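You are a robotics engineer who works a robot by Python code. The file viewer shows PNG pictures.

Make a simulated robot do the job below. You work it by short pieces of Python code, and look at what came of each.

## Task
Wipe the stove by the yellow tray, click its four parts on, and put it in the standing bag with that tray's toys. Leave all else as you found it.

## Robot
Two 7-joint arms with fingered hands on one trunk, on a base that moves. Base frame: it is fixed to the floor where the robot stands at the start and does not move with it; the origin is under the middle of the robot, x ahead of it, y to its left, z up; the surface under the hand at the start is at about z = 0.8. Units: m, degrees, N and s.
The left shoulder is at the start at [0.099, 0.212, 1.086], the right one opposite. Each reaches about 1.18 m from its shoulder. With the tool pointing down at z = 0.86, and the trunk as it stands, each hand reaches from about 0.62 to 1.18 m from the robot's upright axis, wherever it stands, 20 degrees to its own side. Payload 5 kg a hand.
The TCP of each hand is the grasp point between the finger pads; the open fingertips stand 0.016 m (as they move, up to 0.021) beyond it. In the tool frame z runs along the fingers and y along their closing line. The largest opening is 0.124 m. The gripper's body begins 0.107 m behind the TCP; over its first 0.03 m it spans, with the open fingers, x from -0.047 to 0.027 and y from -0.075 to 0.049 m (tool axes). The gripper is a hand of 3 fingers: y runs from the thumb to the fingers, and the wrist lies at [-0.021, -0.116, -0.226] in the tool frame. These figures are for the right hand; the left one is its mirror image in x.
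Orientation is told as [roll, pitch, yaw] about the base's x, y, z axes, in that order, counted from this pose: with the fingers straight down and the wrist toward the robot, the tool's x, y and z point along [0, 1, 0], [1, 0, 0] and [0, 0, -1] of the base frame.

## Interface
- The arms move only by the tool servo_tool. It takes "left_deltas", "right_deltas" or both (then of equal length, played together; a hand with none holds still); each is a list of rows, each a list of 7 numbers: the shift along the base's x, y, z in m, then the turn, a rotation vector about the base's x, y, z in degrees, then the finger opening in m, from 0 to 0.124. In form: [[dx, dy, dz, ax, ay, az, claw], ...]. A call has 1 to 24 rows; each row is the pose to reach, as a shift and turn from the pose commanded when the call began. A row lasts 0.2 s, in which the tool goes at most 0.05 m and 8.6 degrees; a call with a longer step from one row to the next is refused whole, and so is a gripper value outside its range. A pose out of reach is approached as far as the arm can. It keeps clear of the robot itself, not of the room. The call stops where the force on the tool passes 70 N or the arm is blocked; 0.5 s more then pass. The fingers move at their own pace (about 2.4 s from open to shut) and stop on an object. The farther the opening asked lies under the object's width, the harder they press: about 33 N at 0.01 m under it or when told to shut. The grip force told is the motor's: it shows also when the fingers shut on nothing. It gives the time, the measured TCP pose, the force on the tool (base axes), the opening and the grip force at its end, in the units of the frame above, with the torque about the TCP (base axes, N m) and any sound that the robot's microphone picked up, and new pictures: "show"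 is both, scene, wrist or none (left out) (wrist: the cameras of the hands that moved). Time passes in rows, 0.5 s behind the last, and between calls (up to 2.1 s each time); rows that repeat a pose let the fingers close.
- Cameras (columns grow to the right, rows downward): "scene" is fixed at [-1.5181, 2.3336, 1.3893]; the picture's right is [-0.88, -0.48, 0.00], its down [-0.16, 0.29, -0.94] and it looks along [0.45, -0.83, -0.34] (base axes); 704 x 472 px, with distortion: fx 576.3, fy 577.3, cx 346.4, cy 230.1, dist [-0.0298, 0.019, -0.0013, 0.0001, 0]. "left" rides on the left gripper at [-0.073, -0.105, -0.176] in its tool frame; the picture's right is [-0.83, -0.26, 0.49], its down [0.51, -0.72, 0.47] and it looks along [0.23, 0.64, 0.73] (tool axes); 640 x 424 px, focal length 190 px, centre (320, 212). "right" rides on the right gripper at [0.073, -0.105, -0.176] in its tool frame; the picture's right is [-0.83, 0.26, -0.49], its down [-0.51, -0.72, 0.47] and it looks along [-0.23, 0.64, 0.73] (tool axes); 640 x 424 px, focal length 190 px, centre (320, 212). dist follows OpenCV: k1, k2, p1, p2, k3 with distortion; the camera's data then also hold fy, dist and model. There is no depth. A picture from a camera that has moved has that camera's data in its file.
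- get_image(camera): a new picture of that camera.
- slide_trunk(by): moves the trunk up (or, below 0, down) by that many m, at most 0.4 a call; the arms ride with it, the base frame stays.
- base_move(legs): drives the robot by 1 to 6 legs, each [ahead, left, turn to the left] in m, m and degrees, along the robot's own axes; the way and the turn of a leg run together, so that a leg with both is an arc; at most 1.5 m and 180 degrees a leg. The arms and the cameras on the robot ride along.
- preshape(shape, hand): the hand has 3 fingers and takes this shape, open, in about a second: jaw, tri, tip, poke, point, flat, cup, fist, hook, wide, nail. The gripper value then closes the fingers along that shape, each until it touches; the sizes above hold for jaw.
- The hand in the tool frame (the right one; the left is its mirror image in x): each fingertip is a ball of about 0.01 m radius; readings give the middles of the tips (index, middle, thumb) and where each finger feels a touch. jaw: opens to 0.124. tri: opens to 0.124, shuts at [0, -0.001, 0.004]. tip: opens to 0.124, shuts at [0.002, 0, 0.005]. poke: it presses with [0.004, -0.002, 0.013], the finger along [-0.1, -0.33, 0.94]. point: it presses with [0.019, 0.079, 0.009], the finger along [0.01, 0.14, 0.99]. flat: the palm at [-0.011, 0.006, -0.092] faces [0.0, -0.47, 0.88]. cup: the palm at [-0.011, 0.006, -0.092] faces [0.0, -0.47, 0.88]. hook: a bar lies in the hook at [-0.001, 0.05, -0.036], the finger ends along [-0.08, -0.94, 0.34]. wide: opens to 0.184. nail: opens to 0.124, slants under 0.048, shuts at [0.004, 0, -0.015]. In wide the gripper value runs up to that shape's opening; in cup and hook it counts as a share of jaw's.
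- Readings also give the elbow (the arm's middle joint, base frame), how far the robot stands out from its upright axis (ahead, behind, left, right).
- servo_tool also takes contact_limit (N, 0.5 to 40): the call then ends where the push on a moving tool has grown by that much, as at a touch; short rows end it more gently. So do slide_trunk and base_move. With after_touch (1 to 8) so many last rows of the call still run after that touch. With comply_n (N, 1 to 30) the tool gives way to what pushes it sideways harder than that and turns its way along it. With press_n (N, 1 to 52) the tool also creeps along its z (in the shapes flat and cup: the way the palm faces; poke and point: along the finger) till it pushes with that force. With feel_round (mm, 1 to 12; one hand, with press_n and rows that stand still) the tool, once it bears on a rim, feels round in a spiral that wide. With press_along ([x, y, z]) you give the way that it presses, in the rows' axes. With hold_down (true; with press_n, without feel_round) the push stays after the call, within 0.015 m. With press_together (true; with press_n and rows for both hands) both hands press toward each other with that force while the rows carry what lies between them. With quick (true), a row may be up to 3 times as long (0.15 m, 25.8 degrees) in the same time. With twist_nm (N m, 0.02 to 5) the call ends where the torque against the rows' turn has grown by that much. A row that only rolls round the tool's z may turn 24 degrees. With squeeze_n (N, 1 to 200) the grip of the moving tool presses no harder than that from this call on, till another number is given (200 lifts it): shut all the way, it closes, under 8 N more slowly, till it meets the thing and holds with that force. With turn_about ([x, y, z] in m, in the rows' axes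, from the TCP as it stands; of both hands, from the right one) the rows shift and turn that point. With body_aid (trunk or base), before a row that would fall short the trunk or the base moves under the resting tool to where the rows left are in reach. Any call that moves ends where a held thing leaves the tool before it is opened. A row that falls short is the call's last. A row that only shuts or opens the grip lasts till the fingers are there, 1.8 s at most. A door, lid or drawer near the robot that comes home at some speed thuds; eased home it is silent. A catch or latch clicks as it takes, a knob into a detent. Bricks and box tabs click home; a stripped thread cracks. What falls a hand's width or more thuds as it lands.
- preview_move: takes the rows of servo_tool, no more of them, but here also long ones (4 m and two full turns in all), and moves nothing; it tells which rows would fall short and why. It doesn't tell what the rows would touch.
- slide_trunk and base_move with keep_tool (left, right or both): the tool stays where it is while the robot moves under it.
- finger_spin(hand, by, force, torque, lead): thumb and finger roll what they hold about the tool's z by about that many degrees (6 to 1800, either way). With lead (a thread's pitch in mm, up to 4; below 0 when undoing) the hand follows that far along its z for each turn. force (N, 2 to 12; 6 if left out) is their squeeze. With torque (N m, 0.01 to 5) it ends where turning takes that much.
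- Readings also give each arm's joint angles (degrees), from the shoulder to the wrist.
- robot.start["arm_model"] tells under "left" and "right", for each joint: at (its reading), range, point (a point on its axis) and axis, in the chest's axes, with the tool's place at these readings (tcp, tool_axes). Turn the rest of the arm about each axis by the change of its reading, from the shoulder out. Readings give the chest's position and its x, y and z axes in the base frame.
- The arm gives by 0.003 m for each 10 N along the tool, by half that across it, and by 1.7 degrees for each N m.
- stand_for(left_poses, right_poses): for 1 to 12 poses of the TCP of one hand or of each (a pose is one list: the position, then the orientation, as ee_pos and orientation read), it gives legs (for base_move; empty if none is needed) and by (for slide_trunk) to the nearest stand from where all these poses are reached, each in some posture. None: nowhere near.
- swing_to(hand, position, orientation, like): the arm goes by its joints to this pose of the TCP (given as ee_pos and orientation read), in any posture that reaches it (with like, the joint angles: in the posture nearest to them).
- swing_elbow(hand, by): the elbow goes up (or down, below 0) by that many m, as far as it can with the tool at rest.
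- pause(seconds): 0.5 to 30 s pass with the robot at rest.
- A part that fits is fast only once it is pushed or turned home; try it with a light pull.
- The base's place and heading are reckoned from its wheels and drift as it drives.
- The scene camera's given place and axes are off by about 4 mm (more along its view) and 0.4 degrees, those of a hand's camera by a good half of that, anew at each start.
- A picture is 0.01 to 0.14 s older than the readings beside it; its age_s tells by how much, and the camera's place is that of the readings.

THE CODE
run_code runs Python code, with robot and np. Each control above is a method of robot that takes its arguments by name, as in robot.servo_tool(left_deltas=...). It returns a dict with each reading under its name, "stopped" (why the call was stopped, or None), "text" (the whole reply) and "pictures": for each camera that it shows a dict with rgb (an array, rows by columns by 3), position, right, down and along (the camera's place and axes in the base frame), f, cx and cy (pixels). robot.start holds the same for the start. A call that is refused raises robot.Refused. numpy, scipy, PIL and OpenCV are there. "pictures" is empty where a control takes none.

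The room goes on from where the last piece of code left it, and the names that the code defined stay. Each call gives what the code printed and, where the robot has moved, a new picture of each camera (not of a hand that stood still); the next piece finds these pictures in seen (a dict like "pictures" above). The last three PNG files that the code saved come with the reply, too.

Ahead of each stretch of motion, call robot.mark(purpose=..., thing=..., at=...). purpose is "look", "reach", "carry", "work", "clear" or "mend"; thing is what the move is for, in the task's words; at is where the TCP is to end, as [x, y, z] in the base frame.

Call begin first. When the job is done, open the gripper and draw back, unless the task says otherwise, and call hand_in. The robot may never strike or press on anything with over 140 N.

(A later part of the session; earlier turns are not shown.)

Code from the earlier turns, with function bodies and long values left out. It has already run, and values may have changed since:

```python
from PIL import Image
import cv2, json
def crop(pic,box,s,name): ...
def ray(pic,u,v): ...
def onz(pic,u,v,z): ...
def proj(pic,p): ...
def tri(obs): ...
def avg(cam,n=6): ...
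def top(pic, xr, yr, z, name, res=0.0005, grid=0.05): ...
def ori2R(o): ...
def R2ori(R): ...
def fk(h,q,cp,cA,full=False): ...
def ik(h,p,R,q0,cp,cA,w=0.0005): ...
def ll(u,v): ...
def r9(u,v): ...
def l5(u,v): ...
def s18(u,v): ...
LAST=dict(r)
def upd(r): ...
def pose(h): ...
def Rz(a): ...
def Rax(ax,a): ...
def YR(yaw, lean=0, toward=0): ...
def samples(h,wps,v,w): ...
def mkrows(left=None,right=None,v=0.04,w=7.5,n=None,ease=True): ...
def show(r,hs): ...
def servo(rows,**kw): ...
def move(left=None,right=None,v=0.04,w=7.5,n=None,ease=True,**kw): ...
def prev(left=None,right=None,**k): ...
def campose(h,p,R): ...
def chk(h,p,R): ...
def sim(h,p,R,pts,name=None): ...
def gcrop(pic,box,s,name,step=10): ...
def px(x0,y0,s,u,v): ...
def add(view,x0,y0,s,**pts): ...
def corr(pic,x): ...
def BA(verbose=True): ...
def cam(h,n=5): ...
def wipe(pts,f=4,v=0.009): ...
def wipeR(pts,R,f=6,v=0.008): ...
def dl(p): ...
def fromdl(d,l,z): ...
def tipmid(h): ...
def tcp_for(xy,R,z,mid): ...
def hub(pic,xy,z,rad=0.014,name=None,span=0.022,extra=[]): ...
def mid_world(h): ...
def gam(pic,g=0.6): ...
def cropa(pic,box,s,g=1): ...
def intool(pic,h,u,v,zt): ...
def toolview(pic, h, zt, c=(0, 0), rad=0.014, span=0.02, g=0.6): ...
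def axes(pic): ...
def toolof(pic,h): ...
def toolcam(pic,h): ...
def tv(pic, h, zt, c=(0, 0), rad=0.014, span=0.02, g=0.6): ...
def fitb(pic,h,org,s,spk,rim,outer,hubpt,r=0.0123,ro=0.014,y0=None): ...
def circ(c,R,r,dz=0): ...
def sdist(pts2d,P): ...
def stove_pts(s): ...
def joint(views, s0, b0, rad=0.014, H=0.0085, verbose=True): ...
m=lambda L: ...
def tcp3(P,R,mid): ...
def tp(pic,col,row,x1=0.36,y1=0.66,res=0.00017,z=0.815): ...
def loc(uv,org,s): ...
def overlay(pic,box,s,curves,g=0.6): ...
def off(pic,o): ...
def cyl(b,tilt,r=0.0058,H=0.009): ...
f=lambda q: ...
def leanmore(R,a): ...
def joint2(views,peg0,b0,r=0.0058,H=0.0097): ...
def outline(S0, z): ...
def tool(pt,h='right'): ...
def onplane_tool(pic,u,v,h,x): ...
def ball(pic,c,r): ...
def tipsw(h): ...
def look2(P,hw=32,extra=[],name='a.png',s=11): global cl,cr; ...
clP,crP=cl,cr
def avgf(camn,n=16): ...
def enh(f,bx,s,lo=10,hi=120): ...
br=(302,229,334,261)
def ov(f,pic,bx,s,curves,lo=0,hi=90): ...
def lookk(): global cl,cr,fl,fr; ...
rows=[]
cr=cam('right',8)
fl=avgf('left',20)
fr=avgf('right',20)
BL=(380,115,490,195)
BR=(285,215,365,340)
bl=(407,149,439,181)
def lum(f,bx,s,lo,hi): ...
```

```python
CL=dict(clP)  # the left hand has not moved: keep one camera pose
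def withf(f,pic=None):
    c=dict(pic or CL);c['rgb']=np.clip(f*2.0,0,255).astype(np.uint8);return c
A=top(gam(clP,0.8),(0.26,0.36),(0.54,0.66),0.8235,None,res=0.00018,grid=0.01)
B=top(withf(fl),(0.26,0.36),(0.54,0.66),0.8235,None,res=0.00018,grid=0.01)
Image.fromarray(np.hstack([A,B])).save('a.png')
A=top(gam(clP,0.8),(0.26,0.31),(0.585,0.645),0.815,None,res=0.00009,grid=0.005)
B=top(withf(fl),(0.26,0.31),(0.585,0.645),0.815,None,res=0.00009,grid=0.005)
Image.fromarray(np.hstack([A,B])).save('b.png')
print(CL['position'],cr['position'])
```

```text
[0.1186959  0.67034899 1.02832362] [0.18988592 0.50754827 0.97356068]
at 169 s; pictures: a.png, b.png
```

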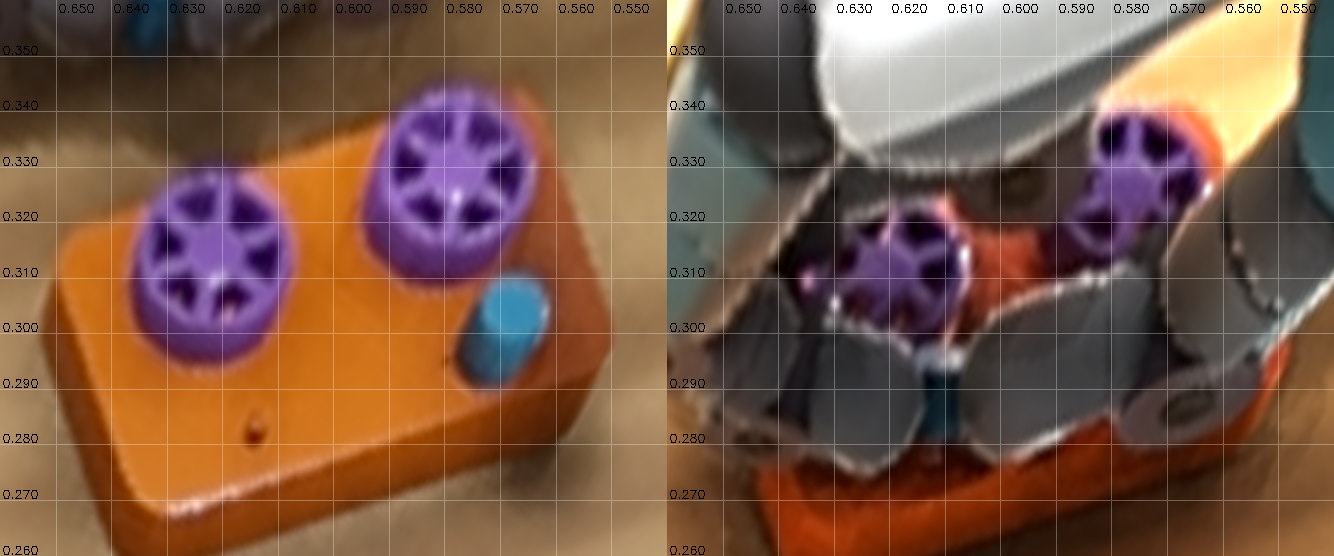

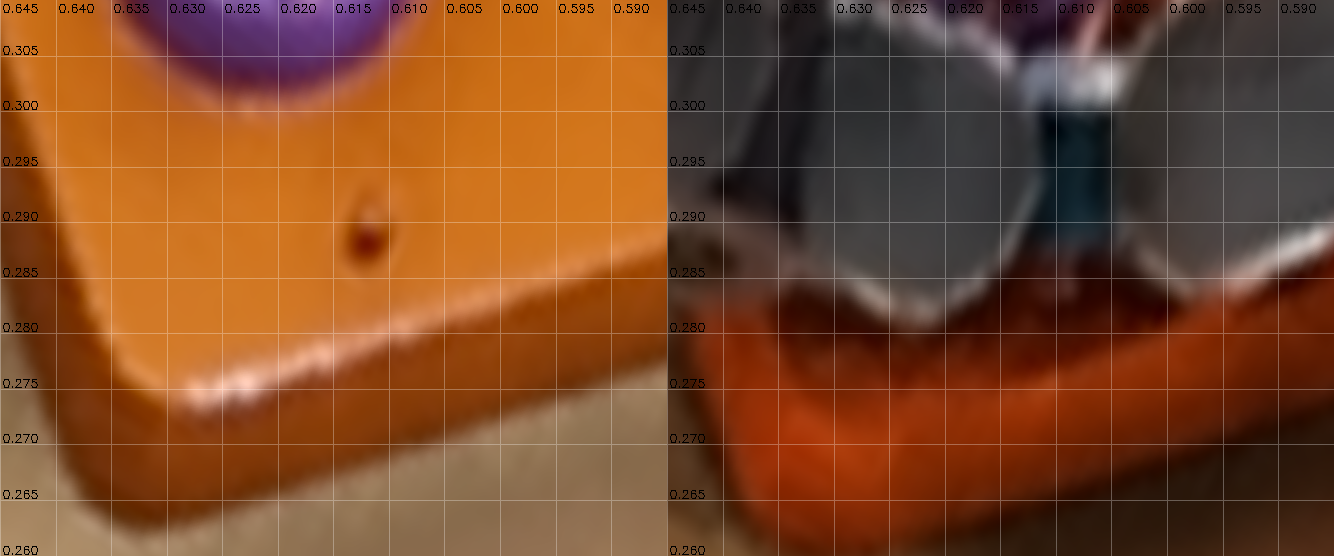

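```python
p,R=pose('right')
robot.mark(purpose="mend",thing="last stove knob (tipped in the pinch)",at=(p+[0,0,0.016]).tolist())
r=servo({'right_deltas':[[0,0,z,0,0,0,0] for z in(0.004,0.010,0.017)]})
print(LAST['right_fingertips'])
cl=cam('left',1);cr=cam('right',1);fl=avgf('left',14);fr=avgf('right',14)
Image.fromarray(np.hstack([enh(fl,(400,135,448,183),15,0,100),enh(fr,(294,221,342,269),15,0,100)])).save('a.png')
```

```text
t 170.3 stopped: None
  right [0.2918, 0.6134, 0.8301] [-9.9, 0.0, 89.0] F [-0.4, 0.1, -0.6] T [-0.04, -0.01, -0.02] open 0.0048 grip 7.2 elbow [0.3011, 0.0622, 0.9844] q [111.8, 35.6, -75.2, 113.6, 66.3, -65.0, 8.1]
  > right_touch: [[0.0031, 0.004, -0.0076], -, [0.004, -0.0085, -0.0083]]
  > right joints allow a turn about the tool's z of: [100.0, -190.0]
[[0.0058, 0.0109, -0.0153], [-0.0119, -0.0028, -0.0715], [0.003, -0.015, -0.0162]]
at 170 s; pictures: scene, right, a.png
```

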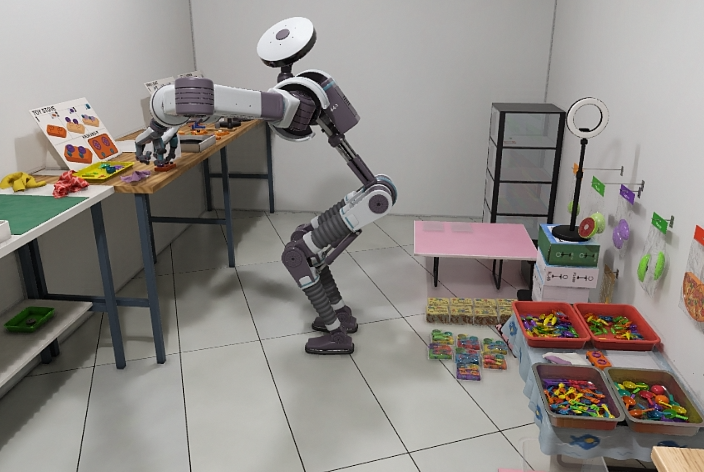

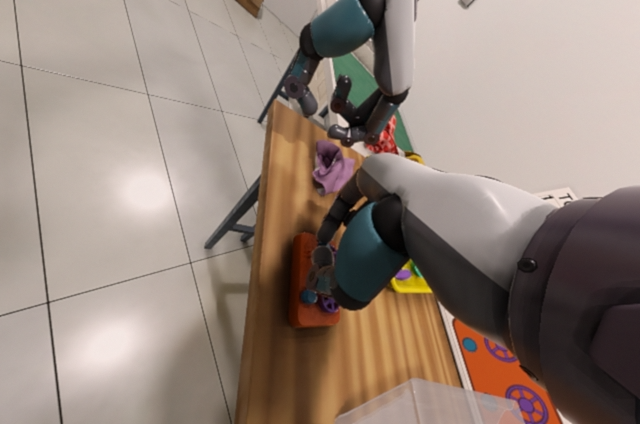

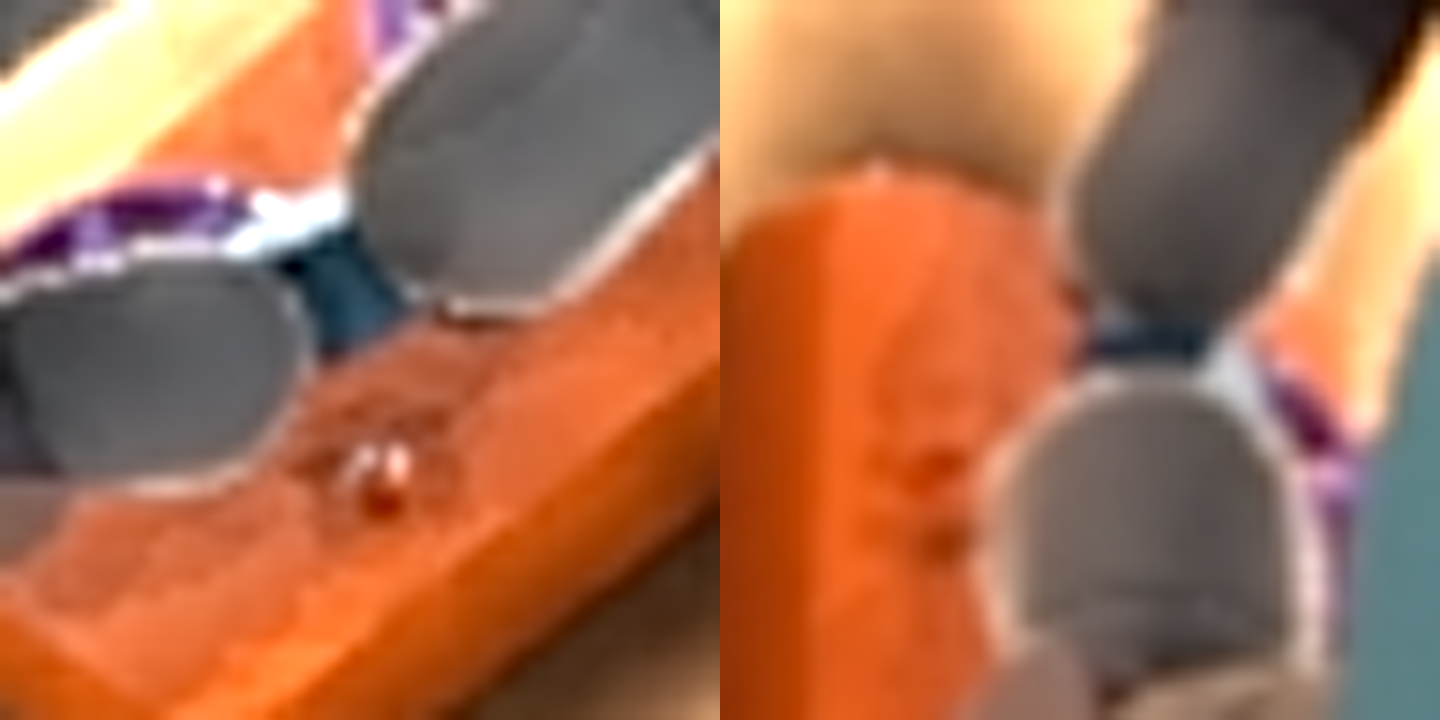

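```python
p,R=pose('right')
lowrim=R.T@np.array([-0.0019,-0.003,0.0015])
R2=YR(89,20,179)
T=tcp3([0.376,0.630,0.802],R2,lowrim);print(T)
robot.mark(purpose="mend",thing="last stove knob (stand it upright to grip it anew)",at=T.tolist())
r=move(right=[(p+[0.015,0.003,0.005],YR(89,12,179),0),([T[0]-0.015,T[1]-0.002,0.833],YR(89,18,179),0),(T+[0,0,0.015],R2,0),(T,R2,0)],v=0.016)
r=servo({'right_deltas':[[0,0,0,0,0,0,0]]*3},press_n=1,press_along=[0,0,-1])
print(LAST['right_fingertips'])
look2([0.372,0.63,0.808],hw=26,s=13)
```

```text
[0.37813439 0.63299591 0.80084721]
t 172.4 stopped: None
  right [0.3799, 0.6344, 0.7998] [-20.0, -0.2, 89.2] F [-0.5, 0.2, 0.6] T [0.03, -0.01, 0.01] open 0.0048 grip 6.6 elbow [0.3008, 0.0808, 0.9732] q [111.0, 33.6, -77.5, 105.0, 57.9, -60.3, 0.6]
  > right_touch: [[0.0042, 0.0045, -0.0079], -, [0.0036, -0.0081, -0.0086]]
  > right joints allow a turn about the tool's z of: [100.0, -170.0]
t 173.2 stopped: None
  right [0.3804, 0.6331, 0.7988] [-20.0, -0.2, 89.2] F [-0.5, -0.5, 0.7] T [0.02, 0.0, -0.01] open 0.0049 grip 7.0 elbow [0.3035, 0.0785, 0.9688] q [110.9, 33.6, -77.5, 105.0, 57.8, -60.2, 0.5]
  > left_mean force: [-0.24, 0.15, 0.09]
  > right_mean force: [0.15, 0.03, -0.02]
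  > right_touch: [[0.0038, 0.0039, -0.008], -, [0.004, -0.0085, -0.0082]]
  > right joints allow a turn about the tool's z of: [100.0, -170.0]
[[0.0058, 0.0109, -0.0153], [-0.0119, -0.0028, -0.0715], [0.003, -0.015, -0.0162]]
box (np.int64(360), np.int64(115), np.int64(412), np.int64(167))
box (np.int64(296), np.int64(221), np.int64(348), np.int64(273))
tips [[0.3699 0.6441 0.8112]
 [0.3718 0.6182 0.8129]
 [0.3709 0.6311 0.8121]]
at 173 s; pictures: scene, right, a.png
```

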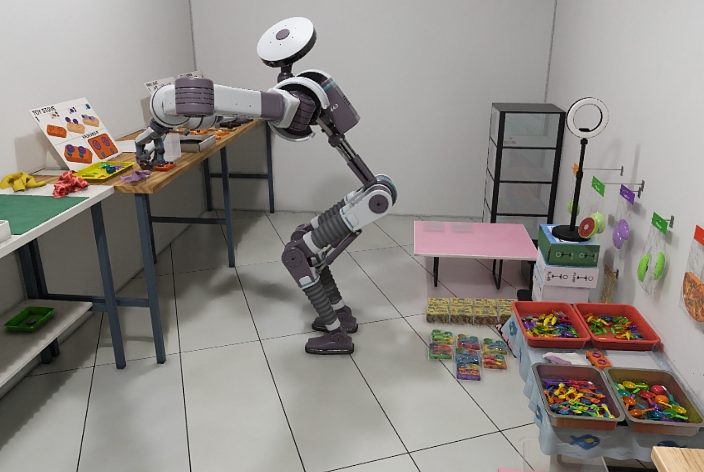

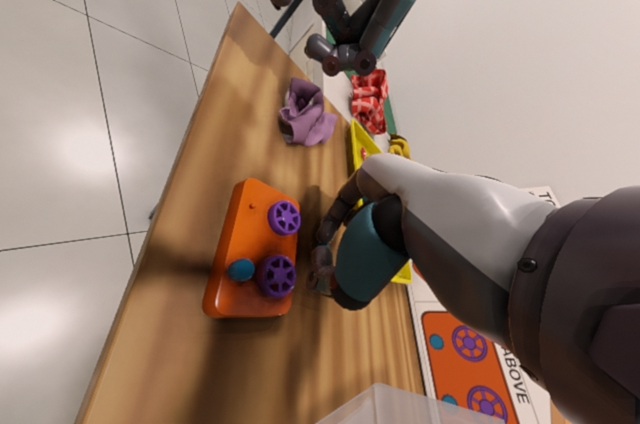

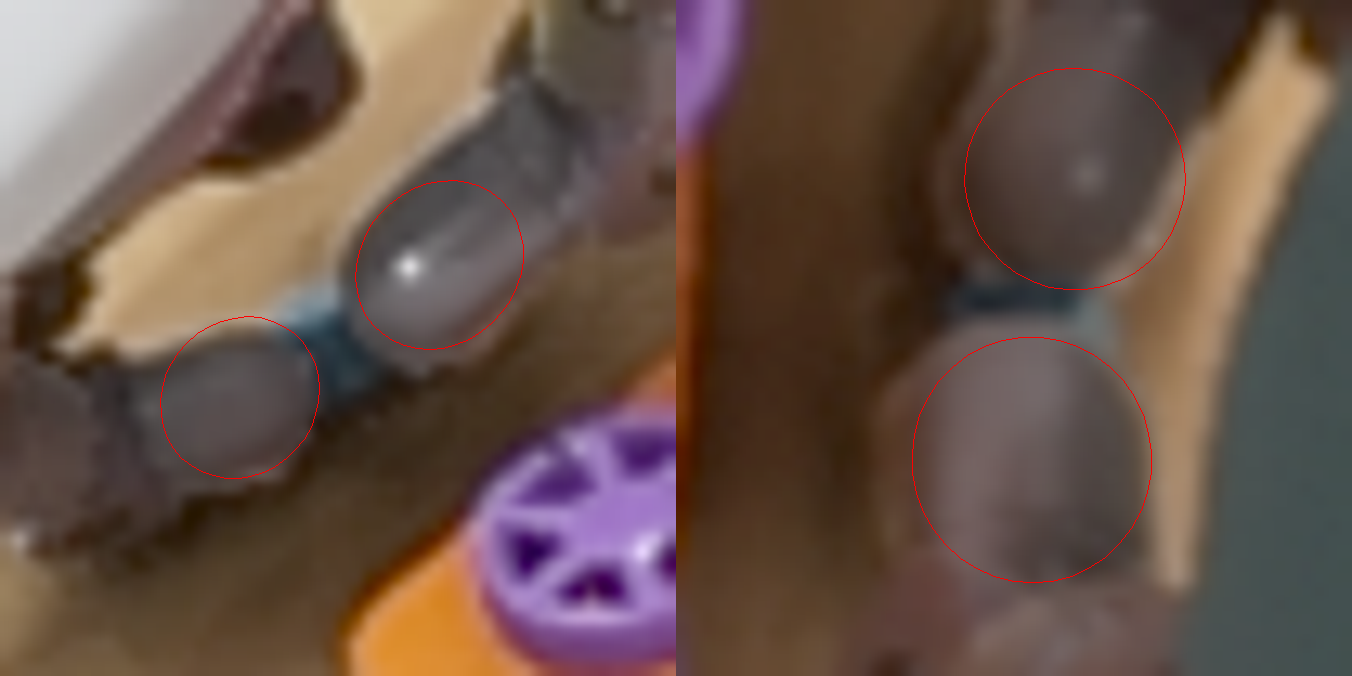

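```python
r=servo({'right_deltas':[[0,0,0,0,0,0,0.024]]*2})
print(LAST['right_fingertips'])
look2([0.372,0.63,0.808],hw=26,s=13)
kA=np.array([0.372,0.631])
Image.fromarray(np.hstack([hub(withf(cl['rgb']*0.6),kA,0.8095,0.0058,span=0.02),hub(cr,kA,0.8095,0.0058,span=0.02)])).save('c.png')
```

```text
t 174.8 stopped: None
  right [0.3804, 0.6331, 0.7987] [-20.0, -0.2, 89.2] F [0.0, -0.1, 0.7] T [0.0, 0.0, -0.01] open 0.0244 grip 0.1 elbow [0.3035, 0.0785, 0.9688] q [110.9, 33.6, -77.5, 105.0, 57.8, -60.2, 0.5]
  > left_mean force: [-0.02, 0.19, 0.17]
  > right_mean force: [0.11, -0.07, 0.05]
  > right joints allow a turn about the tool's z of: [100.0, -170.0]
[[0.0046, 0.0218, -0.015], [-0.0118, -0.0036, -0.0565], [0.0025, -0.0244, -0.0155]]
box (np.int64(360), np.int64(115), np.int64(412), np.int64(167))
box (np.int64(296), np.int64(221), np.int64(348), np.int64(273))
tips [[0.3713 0.655  0.8113]
 [0.3724 0.6088 0.8123]
 [0.3718 0.6319 0.8118]]
at 175 s; pictures: scene, right, a.png, c.png
```

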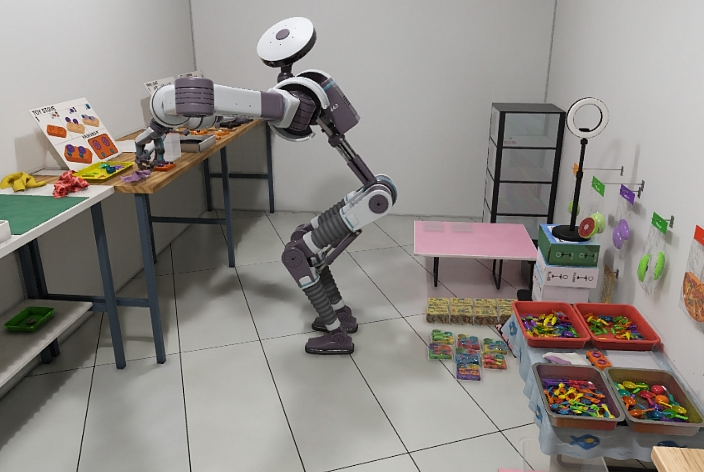

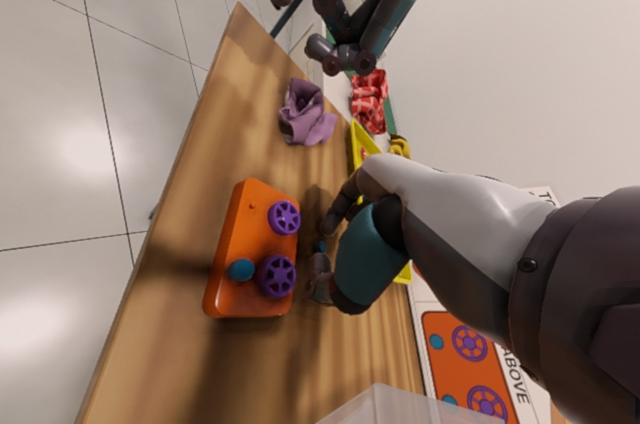

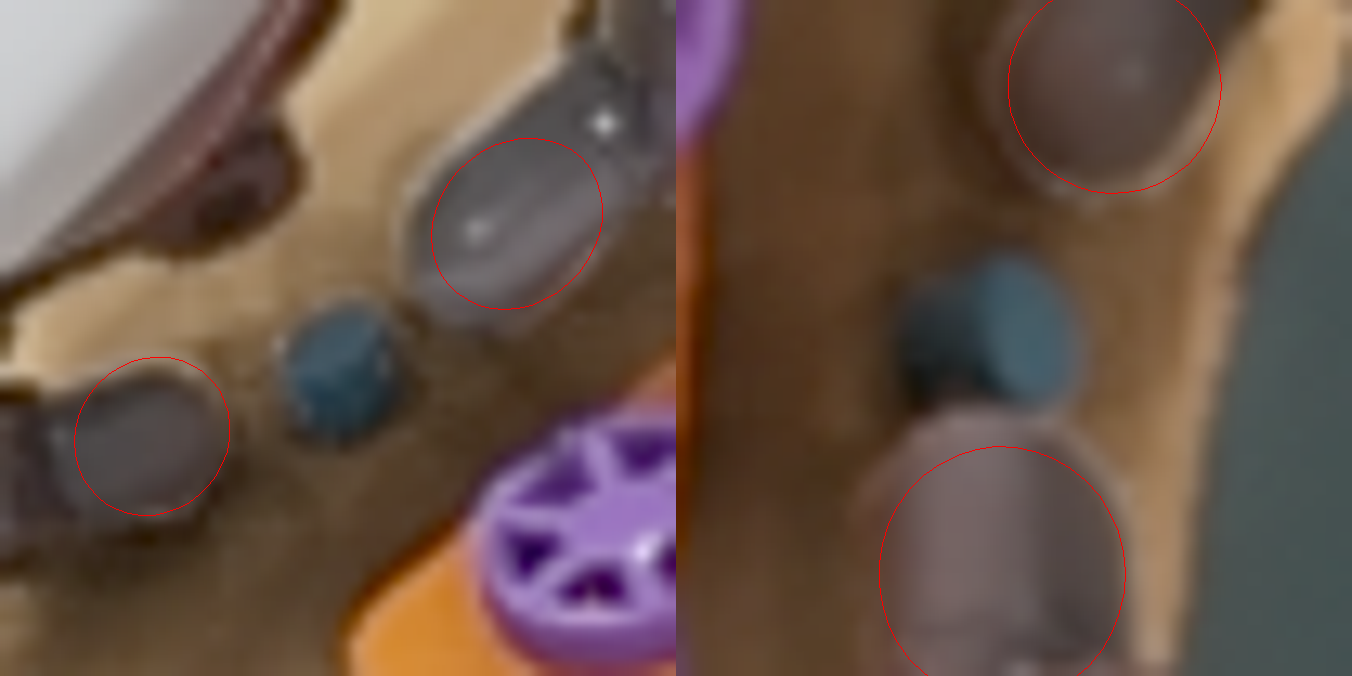

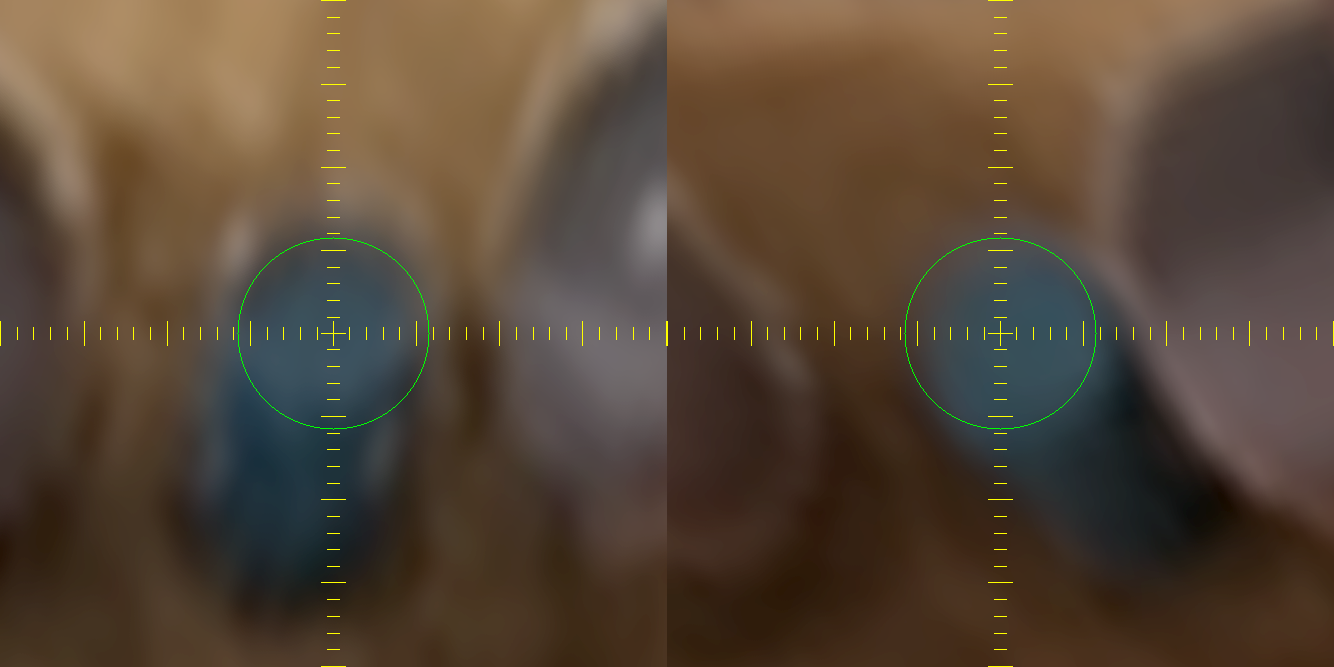

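```python
p,R=pose('right')
mid=R@np.array([0.0036,-0.001,-0.0152])
robot.mark(purpose="mend",thing="last stove knob (grip it straight)",at=[0.377,0.632,0.7967])
ax=np.array([0.017,1,0])
rows=[[0.0013*k/3,-0.0005*k/3,0,*(ax*18*k/3),0.024] for k in(1,2,3)]
r=servo({'right_deltas':rows},turn_about=mid.tolist())
print(LAST['right_fingertips'])
look2([0.372,0.63,0.808],hw=26,s=13,extra=cyl(np.array([0.372,0.631,0.80]),(0,0),H=0.0095))
```

```text
t 176.0 stopped: None
  right [0.3758, 0.633, 0.7973] [-2.2, -0.2, 89.1] F [0.3, -0.4, -0.6] T [-0.05, -0.05, 0.02] open 0.0247 grip 0.0 elbow [0.2997, 0.0864, 0.9669] q [109.5, 32.5, -73.2, 96.0, 78.5, -61.4, -7.1]
  > right joints allow a turn about the tool's z of: [170.0, -160.0]
[[0.0046, 0.0218, -0.015], [-0.0118, -0.0036, -0.0565], [0.0025, -0.0244, -0.0155]]
box (np.int64(360), np.int64(115), np.int64(412), np.int64(167))
box (np.int64(296), np.int64(221), np.int64(348), np.int64(273))
tips [[0.371  0.6548 0.8122]
 [0.3723 0.6086 0.8126]
 [0.3716 0.6317 0.8124]]
at 176 s; pictures: scene, right, a.png
```

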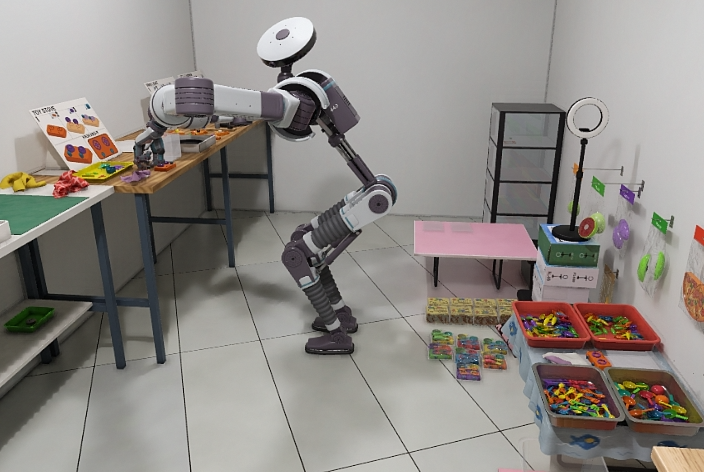

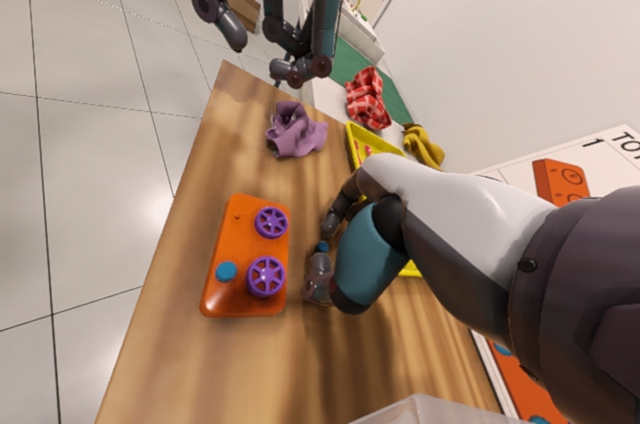

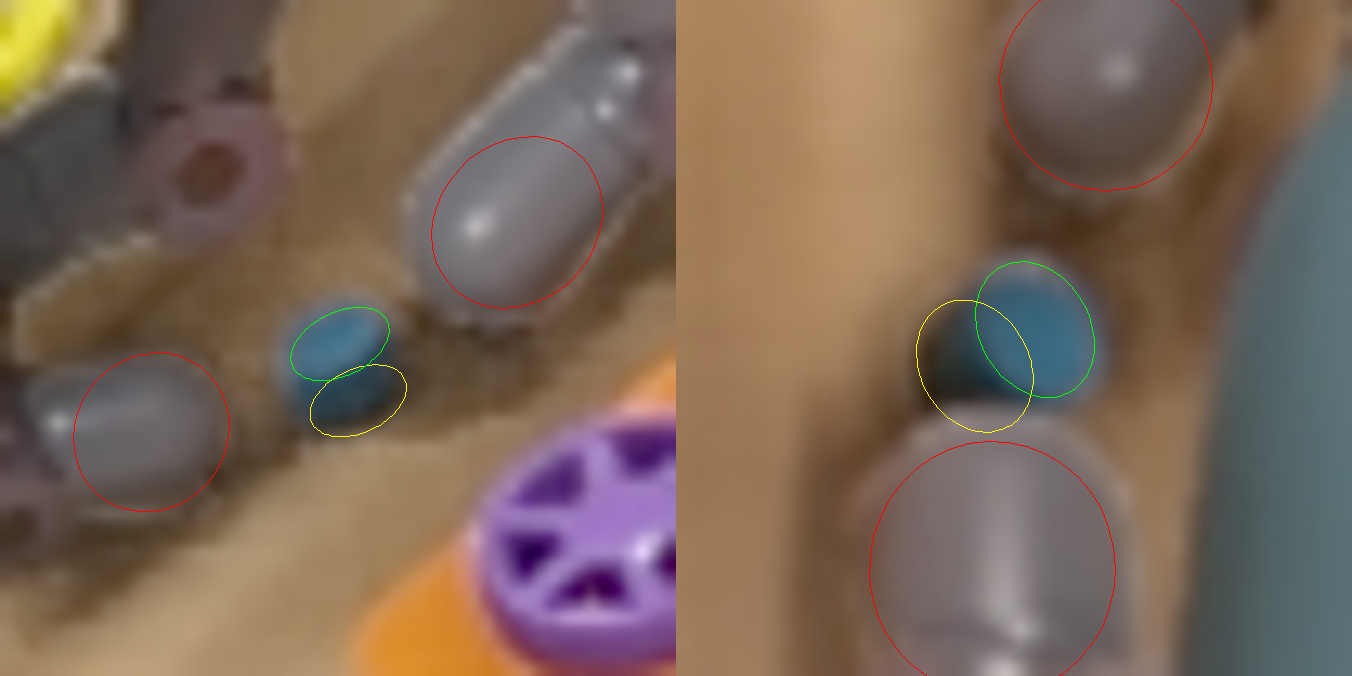

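```python
r=servo({'right_deltas':[[0.0012,0,-0.0012,0,0,0,0.024]]*3},press_n=2,press_along=[0,0,-1])
print(LAST['right_fingertips'])
look2([0.372,0.63,0.808],hw=26,s=13,extra=cyl(np.array([0.372,0.631,0.80]),(0,0),H=0.0095))
```

```text
t 176.9 stopped: None
  right [0.3771, 0.6338, 0.7951] [-2.2, -0.3, 89.1] F [-0.4, 0.5, 2.8] T [0.05, 0.04, 0.04] open 0.0246 grip 0.1 elbow [0.298, 0.0872, 0.9651] q [109.3, 32.4, -73.2, 95.8, 78.4, -61.2, -7.3]
  > left_mean force: [0.29, -0.09, 0.1]
  > right_mean force: [0.32, 0.18, 1.05]
  > right_touch: [[0.0097, 0.0161, -0.0048], -, -]
  > right joints allow a turn about the tool's z of: [170.0, -160.0]
[[0.0046, 0.0218, -0.015], [-0.0118, -0.0036, -0.0565], [0.0025, -0.0244, -0.0155]]
box (np.int64(360), np.int64(115), np.int64(412), np.int64(167))
box (np.int64(295), np.int64(220), np.int64(347), np.int64(272))
tips [[0.3723 0.6556 0.81  ]
 [0.3736 0.6094 0.8104]
 [0.3729 0.6325 0.8102]]
at 177 s; pictures: scene, a.png
```

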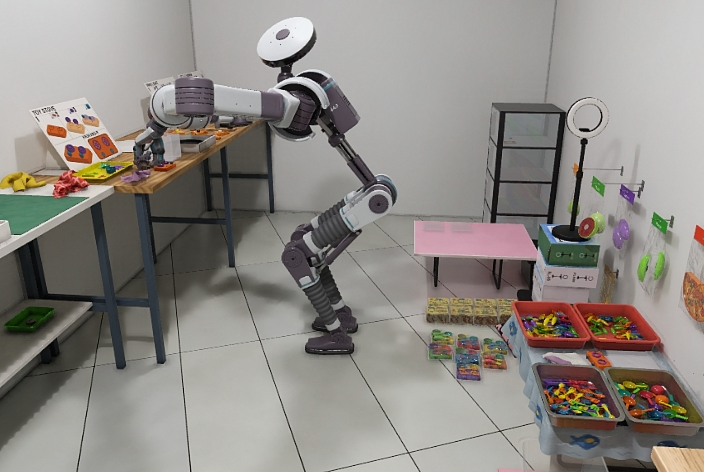

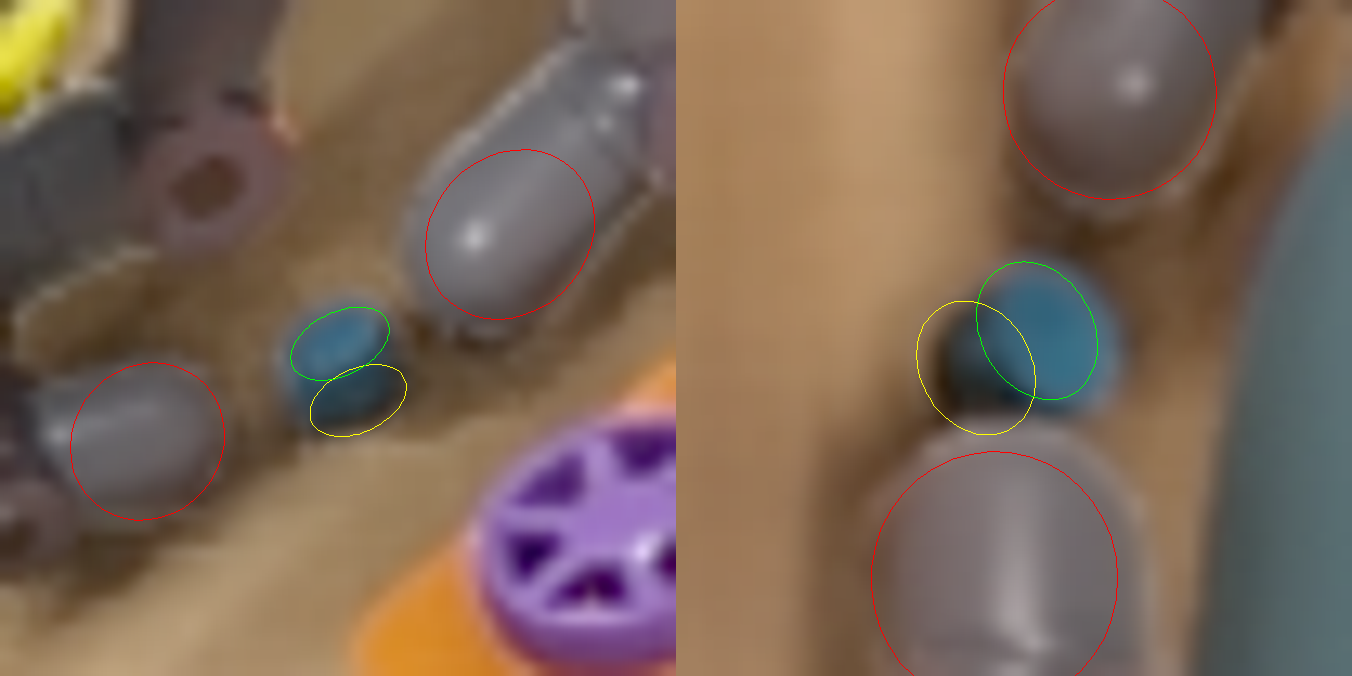

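```python
r=servo({'right_deltas':[[0.0007,-0.0005,0.0016,0,0,0,0.024],[0.0007,-0.0005,0.0016,0,0,0,0],[0.0007,-0.0005,0.0016,0,0,0,0],[0.0007,-0.0005,0.0016,0,0,0,0]]},squeeze_n=9)
print(LAST['right_fingertips'])
look2([0.372,0.63,0.808],hw=26,s=13,extra=cyl(np.array([0.372,0.631,0.80]),(0,0),H=0.0095))
flA=avgf('left',12);frA=avgf('right',12);crA=cr;poseA=pose('right')
Image.fromarray(np.hstack([hub(withf(flA*0.6),kA,0.8095,0.0058,span=0.02),hub(withf(flA*0.6),[0.2845,0.610],0.8173,0.0013,span=0.02)])).save('c.png')
```

```text
t 179.0 stopped: None
  right [0.378, 0.6312, 0.7963] [-2.2, -0.2, 89.1] F [-0.1, -0.1, 1.2] T [-0.01, -0.01, 0.0] open 0.0051 grip 9.3 elbow [0.2977, 0.0868, 0.9653] q [109.4, 32.5, -73.1, 95.8, 78.5, -61.4, -7.4]
  > left_mean force: [0.21, -0.02, 0.01]
  > right_mean force: [0.11, -0.04, 0.3]
  > right_touch: [[0.006, 0.0042, -0.0135], -, [0.0052, -0.0073, -0.0136]]
  > right joints allow a turn about the tool's z of: [170.0, -160.0]
[[0.0061, 0.0102, -0.0137], [-0.0121, -0.0034, -0.067], [0.003, -0.0154, -0.0162]]
box (np.int64(360), np.int64(115), np.int64(412), np.int64(167))
box (np.int64(295), np.int64(218), np.int64(347), np.int64(270))
tips [[0.3715 0.6415 0.8098]
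 [0.3741 0.6158 0.8123]
 [0.3728 0.6286 0.8111]]
at 179 s; pictures: scene, right, a.png, c.png
```

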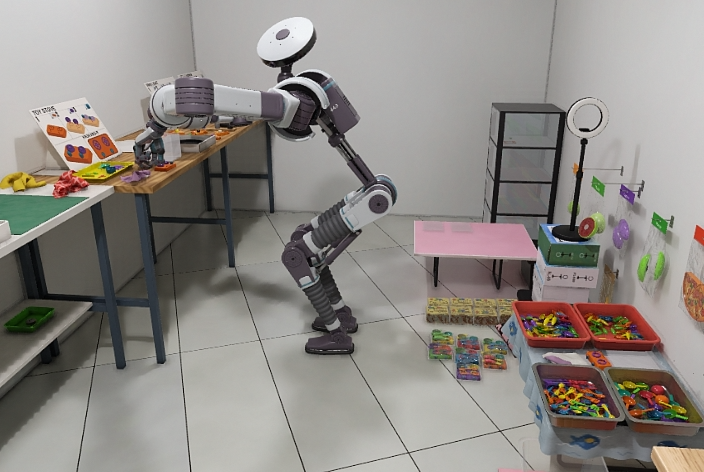

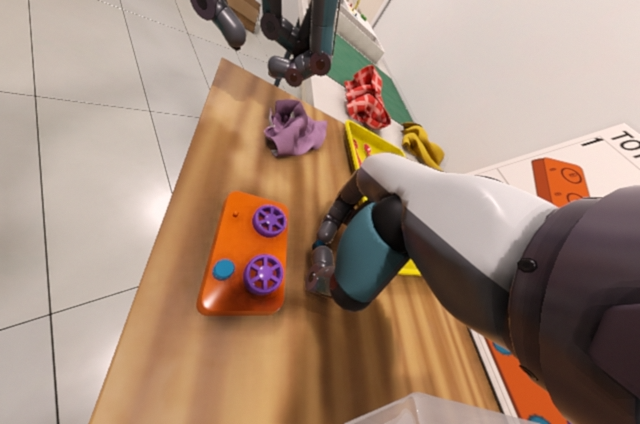

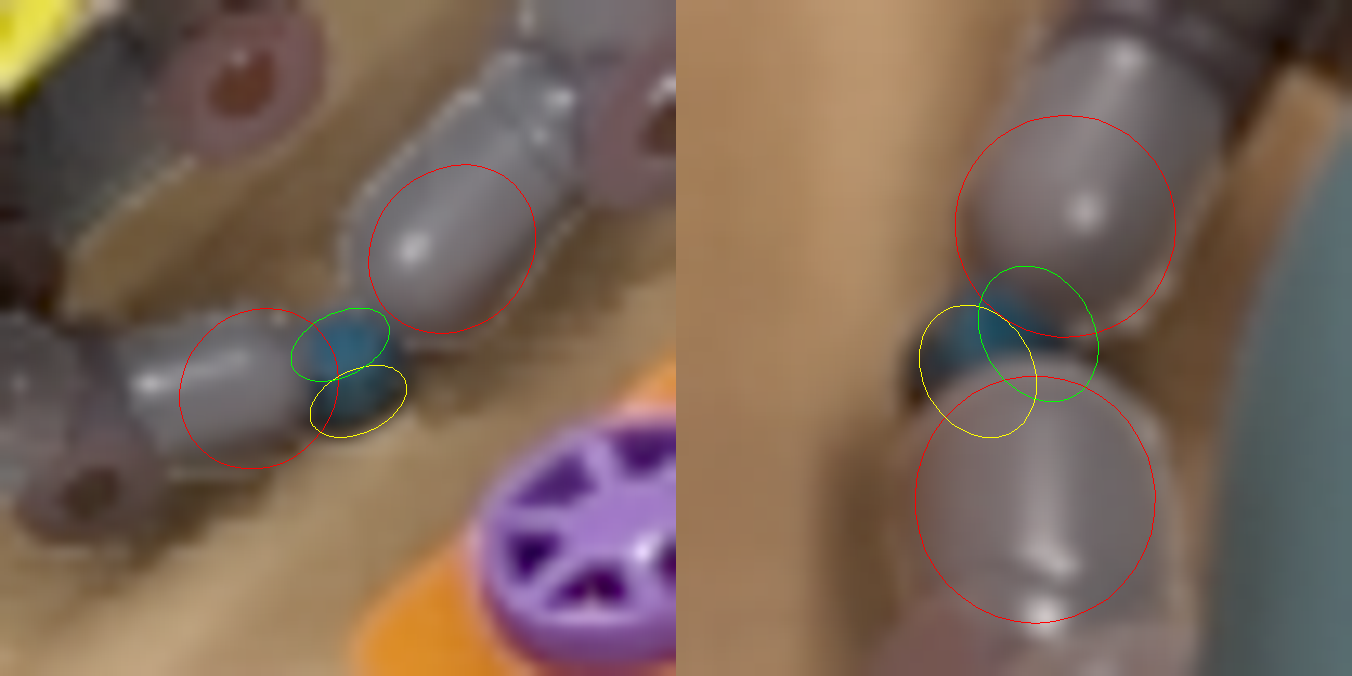

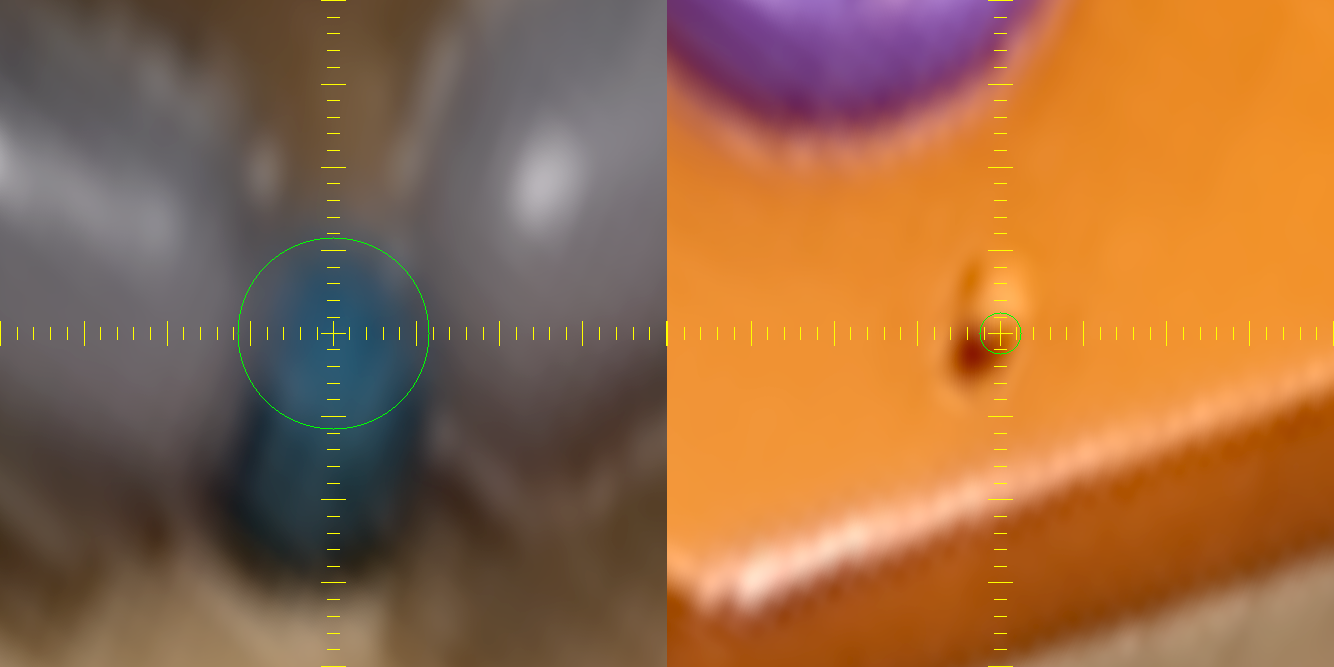

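```python
Image.fromarray(np.hstack([hub(crA,kA,0.80,0.0058,span=0.02),hub(crA,[0.2851,0.6108],0.8173,0.0015,span=0.02)])).save('c.png')
kL=np.array([0.2851,0.6108])
p,R=pose('right')
d=np.array([-0.0867,-0.0197,0.029])
robot.mark(purpose="carry",thing="last stove knob",at=(p+d).tolist())
pts=[[0,0,0.004],[0,0,0.012],[-0.001,0,0.020],[-0.004,-0.001,0.028],[-0.014,-0.003,0.036],[-0.030,-0.007,0.041],[-0.048,-0.011,0.042],[-0.066,-0.015,0.041],[-0.080,-0.018,0.038],[d[0],d[1],d[2]+0.004],list(d)]
r=servo({'right_deltas':[list(x)+[0,0,0,0] for x in pts]})
print(LAST['right_fingertips'])
def lookk2(kb,peg,bl=(407,147,439,179),n=16,hi=100):
    global cl,cr,fl,fr
    cr=cam('right',1);fl=avgf('left',n);fr=avgf('right',n)
    cv=cyl(np.array(kb),(0,0),H=0.0095)+[(c,(255,0,255)) for c,_ in cyl(np.r_[peg,0.815],(0,0),r=0.0015,H=0.005)]
    Image.fromarray(np.hstack([enh(fl,bl,22,0,hi),enh(fr,br,22,0,hi)])).save('a.png')
    Image.fromarray(np.hstack([ov(fl,CL,bl,22,cv,0,hi),ov(fr,cr,br,22,cv,0,hi)])).save('b.png')
lookk2([*kL,0.829],kL)
```

```text
t 182.2 stopped: None
  right [0.2906, 0.6139, 0.8277] [-2.0, -0.1, 89.1] F [0.0, -0.5, -0.6] T [0.01, 0.0, 0.0] open 0.005 grip 8.9 elbow [0.2981, 0.0634, 0.972] q [109.6, 35.5, -72.8, 109.9, 74.3, -64.5, 4.9]
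  > right_touch: [[0.0065, 0.004, -0.0128], -, [0.0047, -0.0083, -0.014]]
  > right joints allow a turn about the tool's z of: [150.0, -180.0]
[[0.0061, 0.0102, -0.0137], [-0.0118, -0.0036, -0.0706], [0.003, -0.0154, -0.0162]]
at 182 s; pictures: scene, right, c.png, a.png, b.png
```

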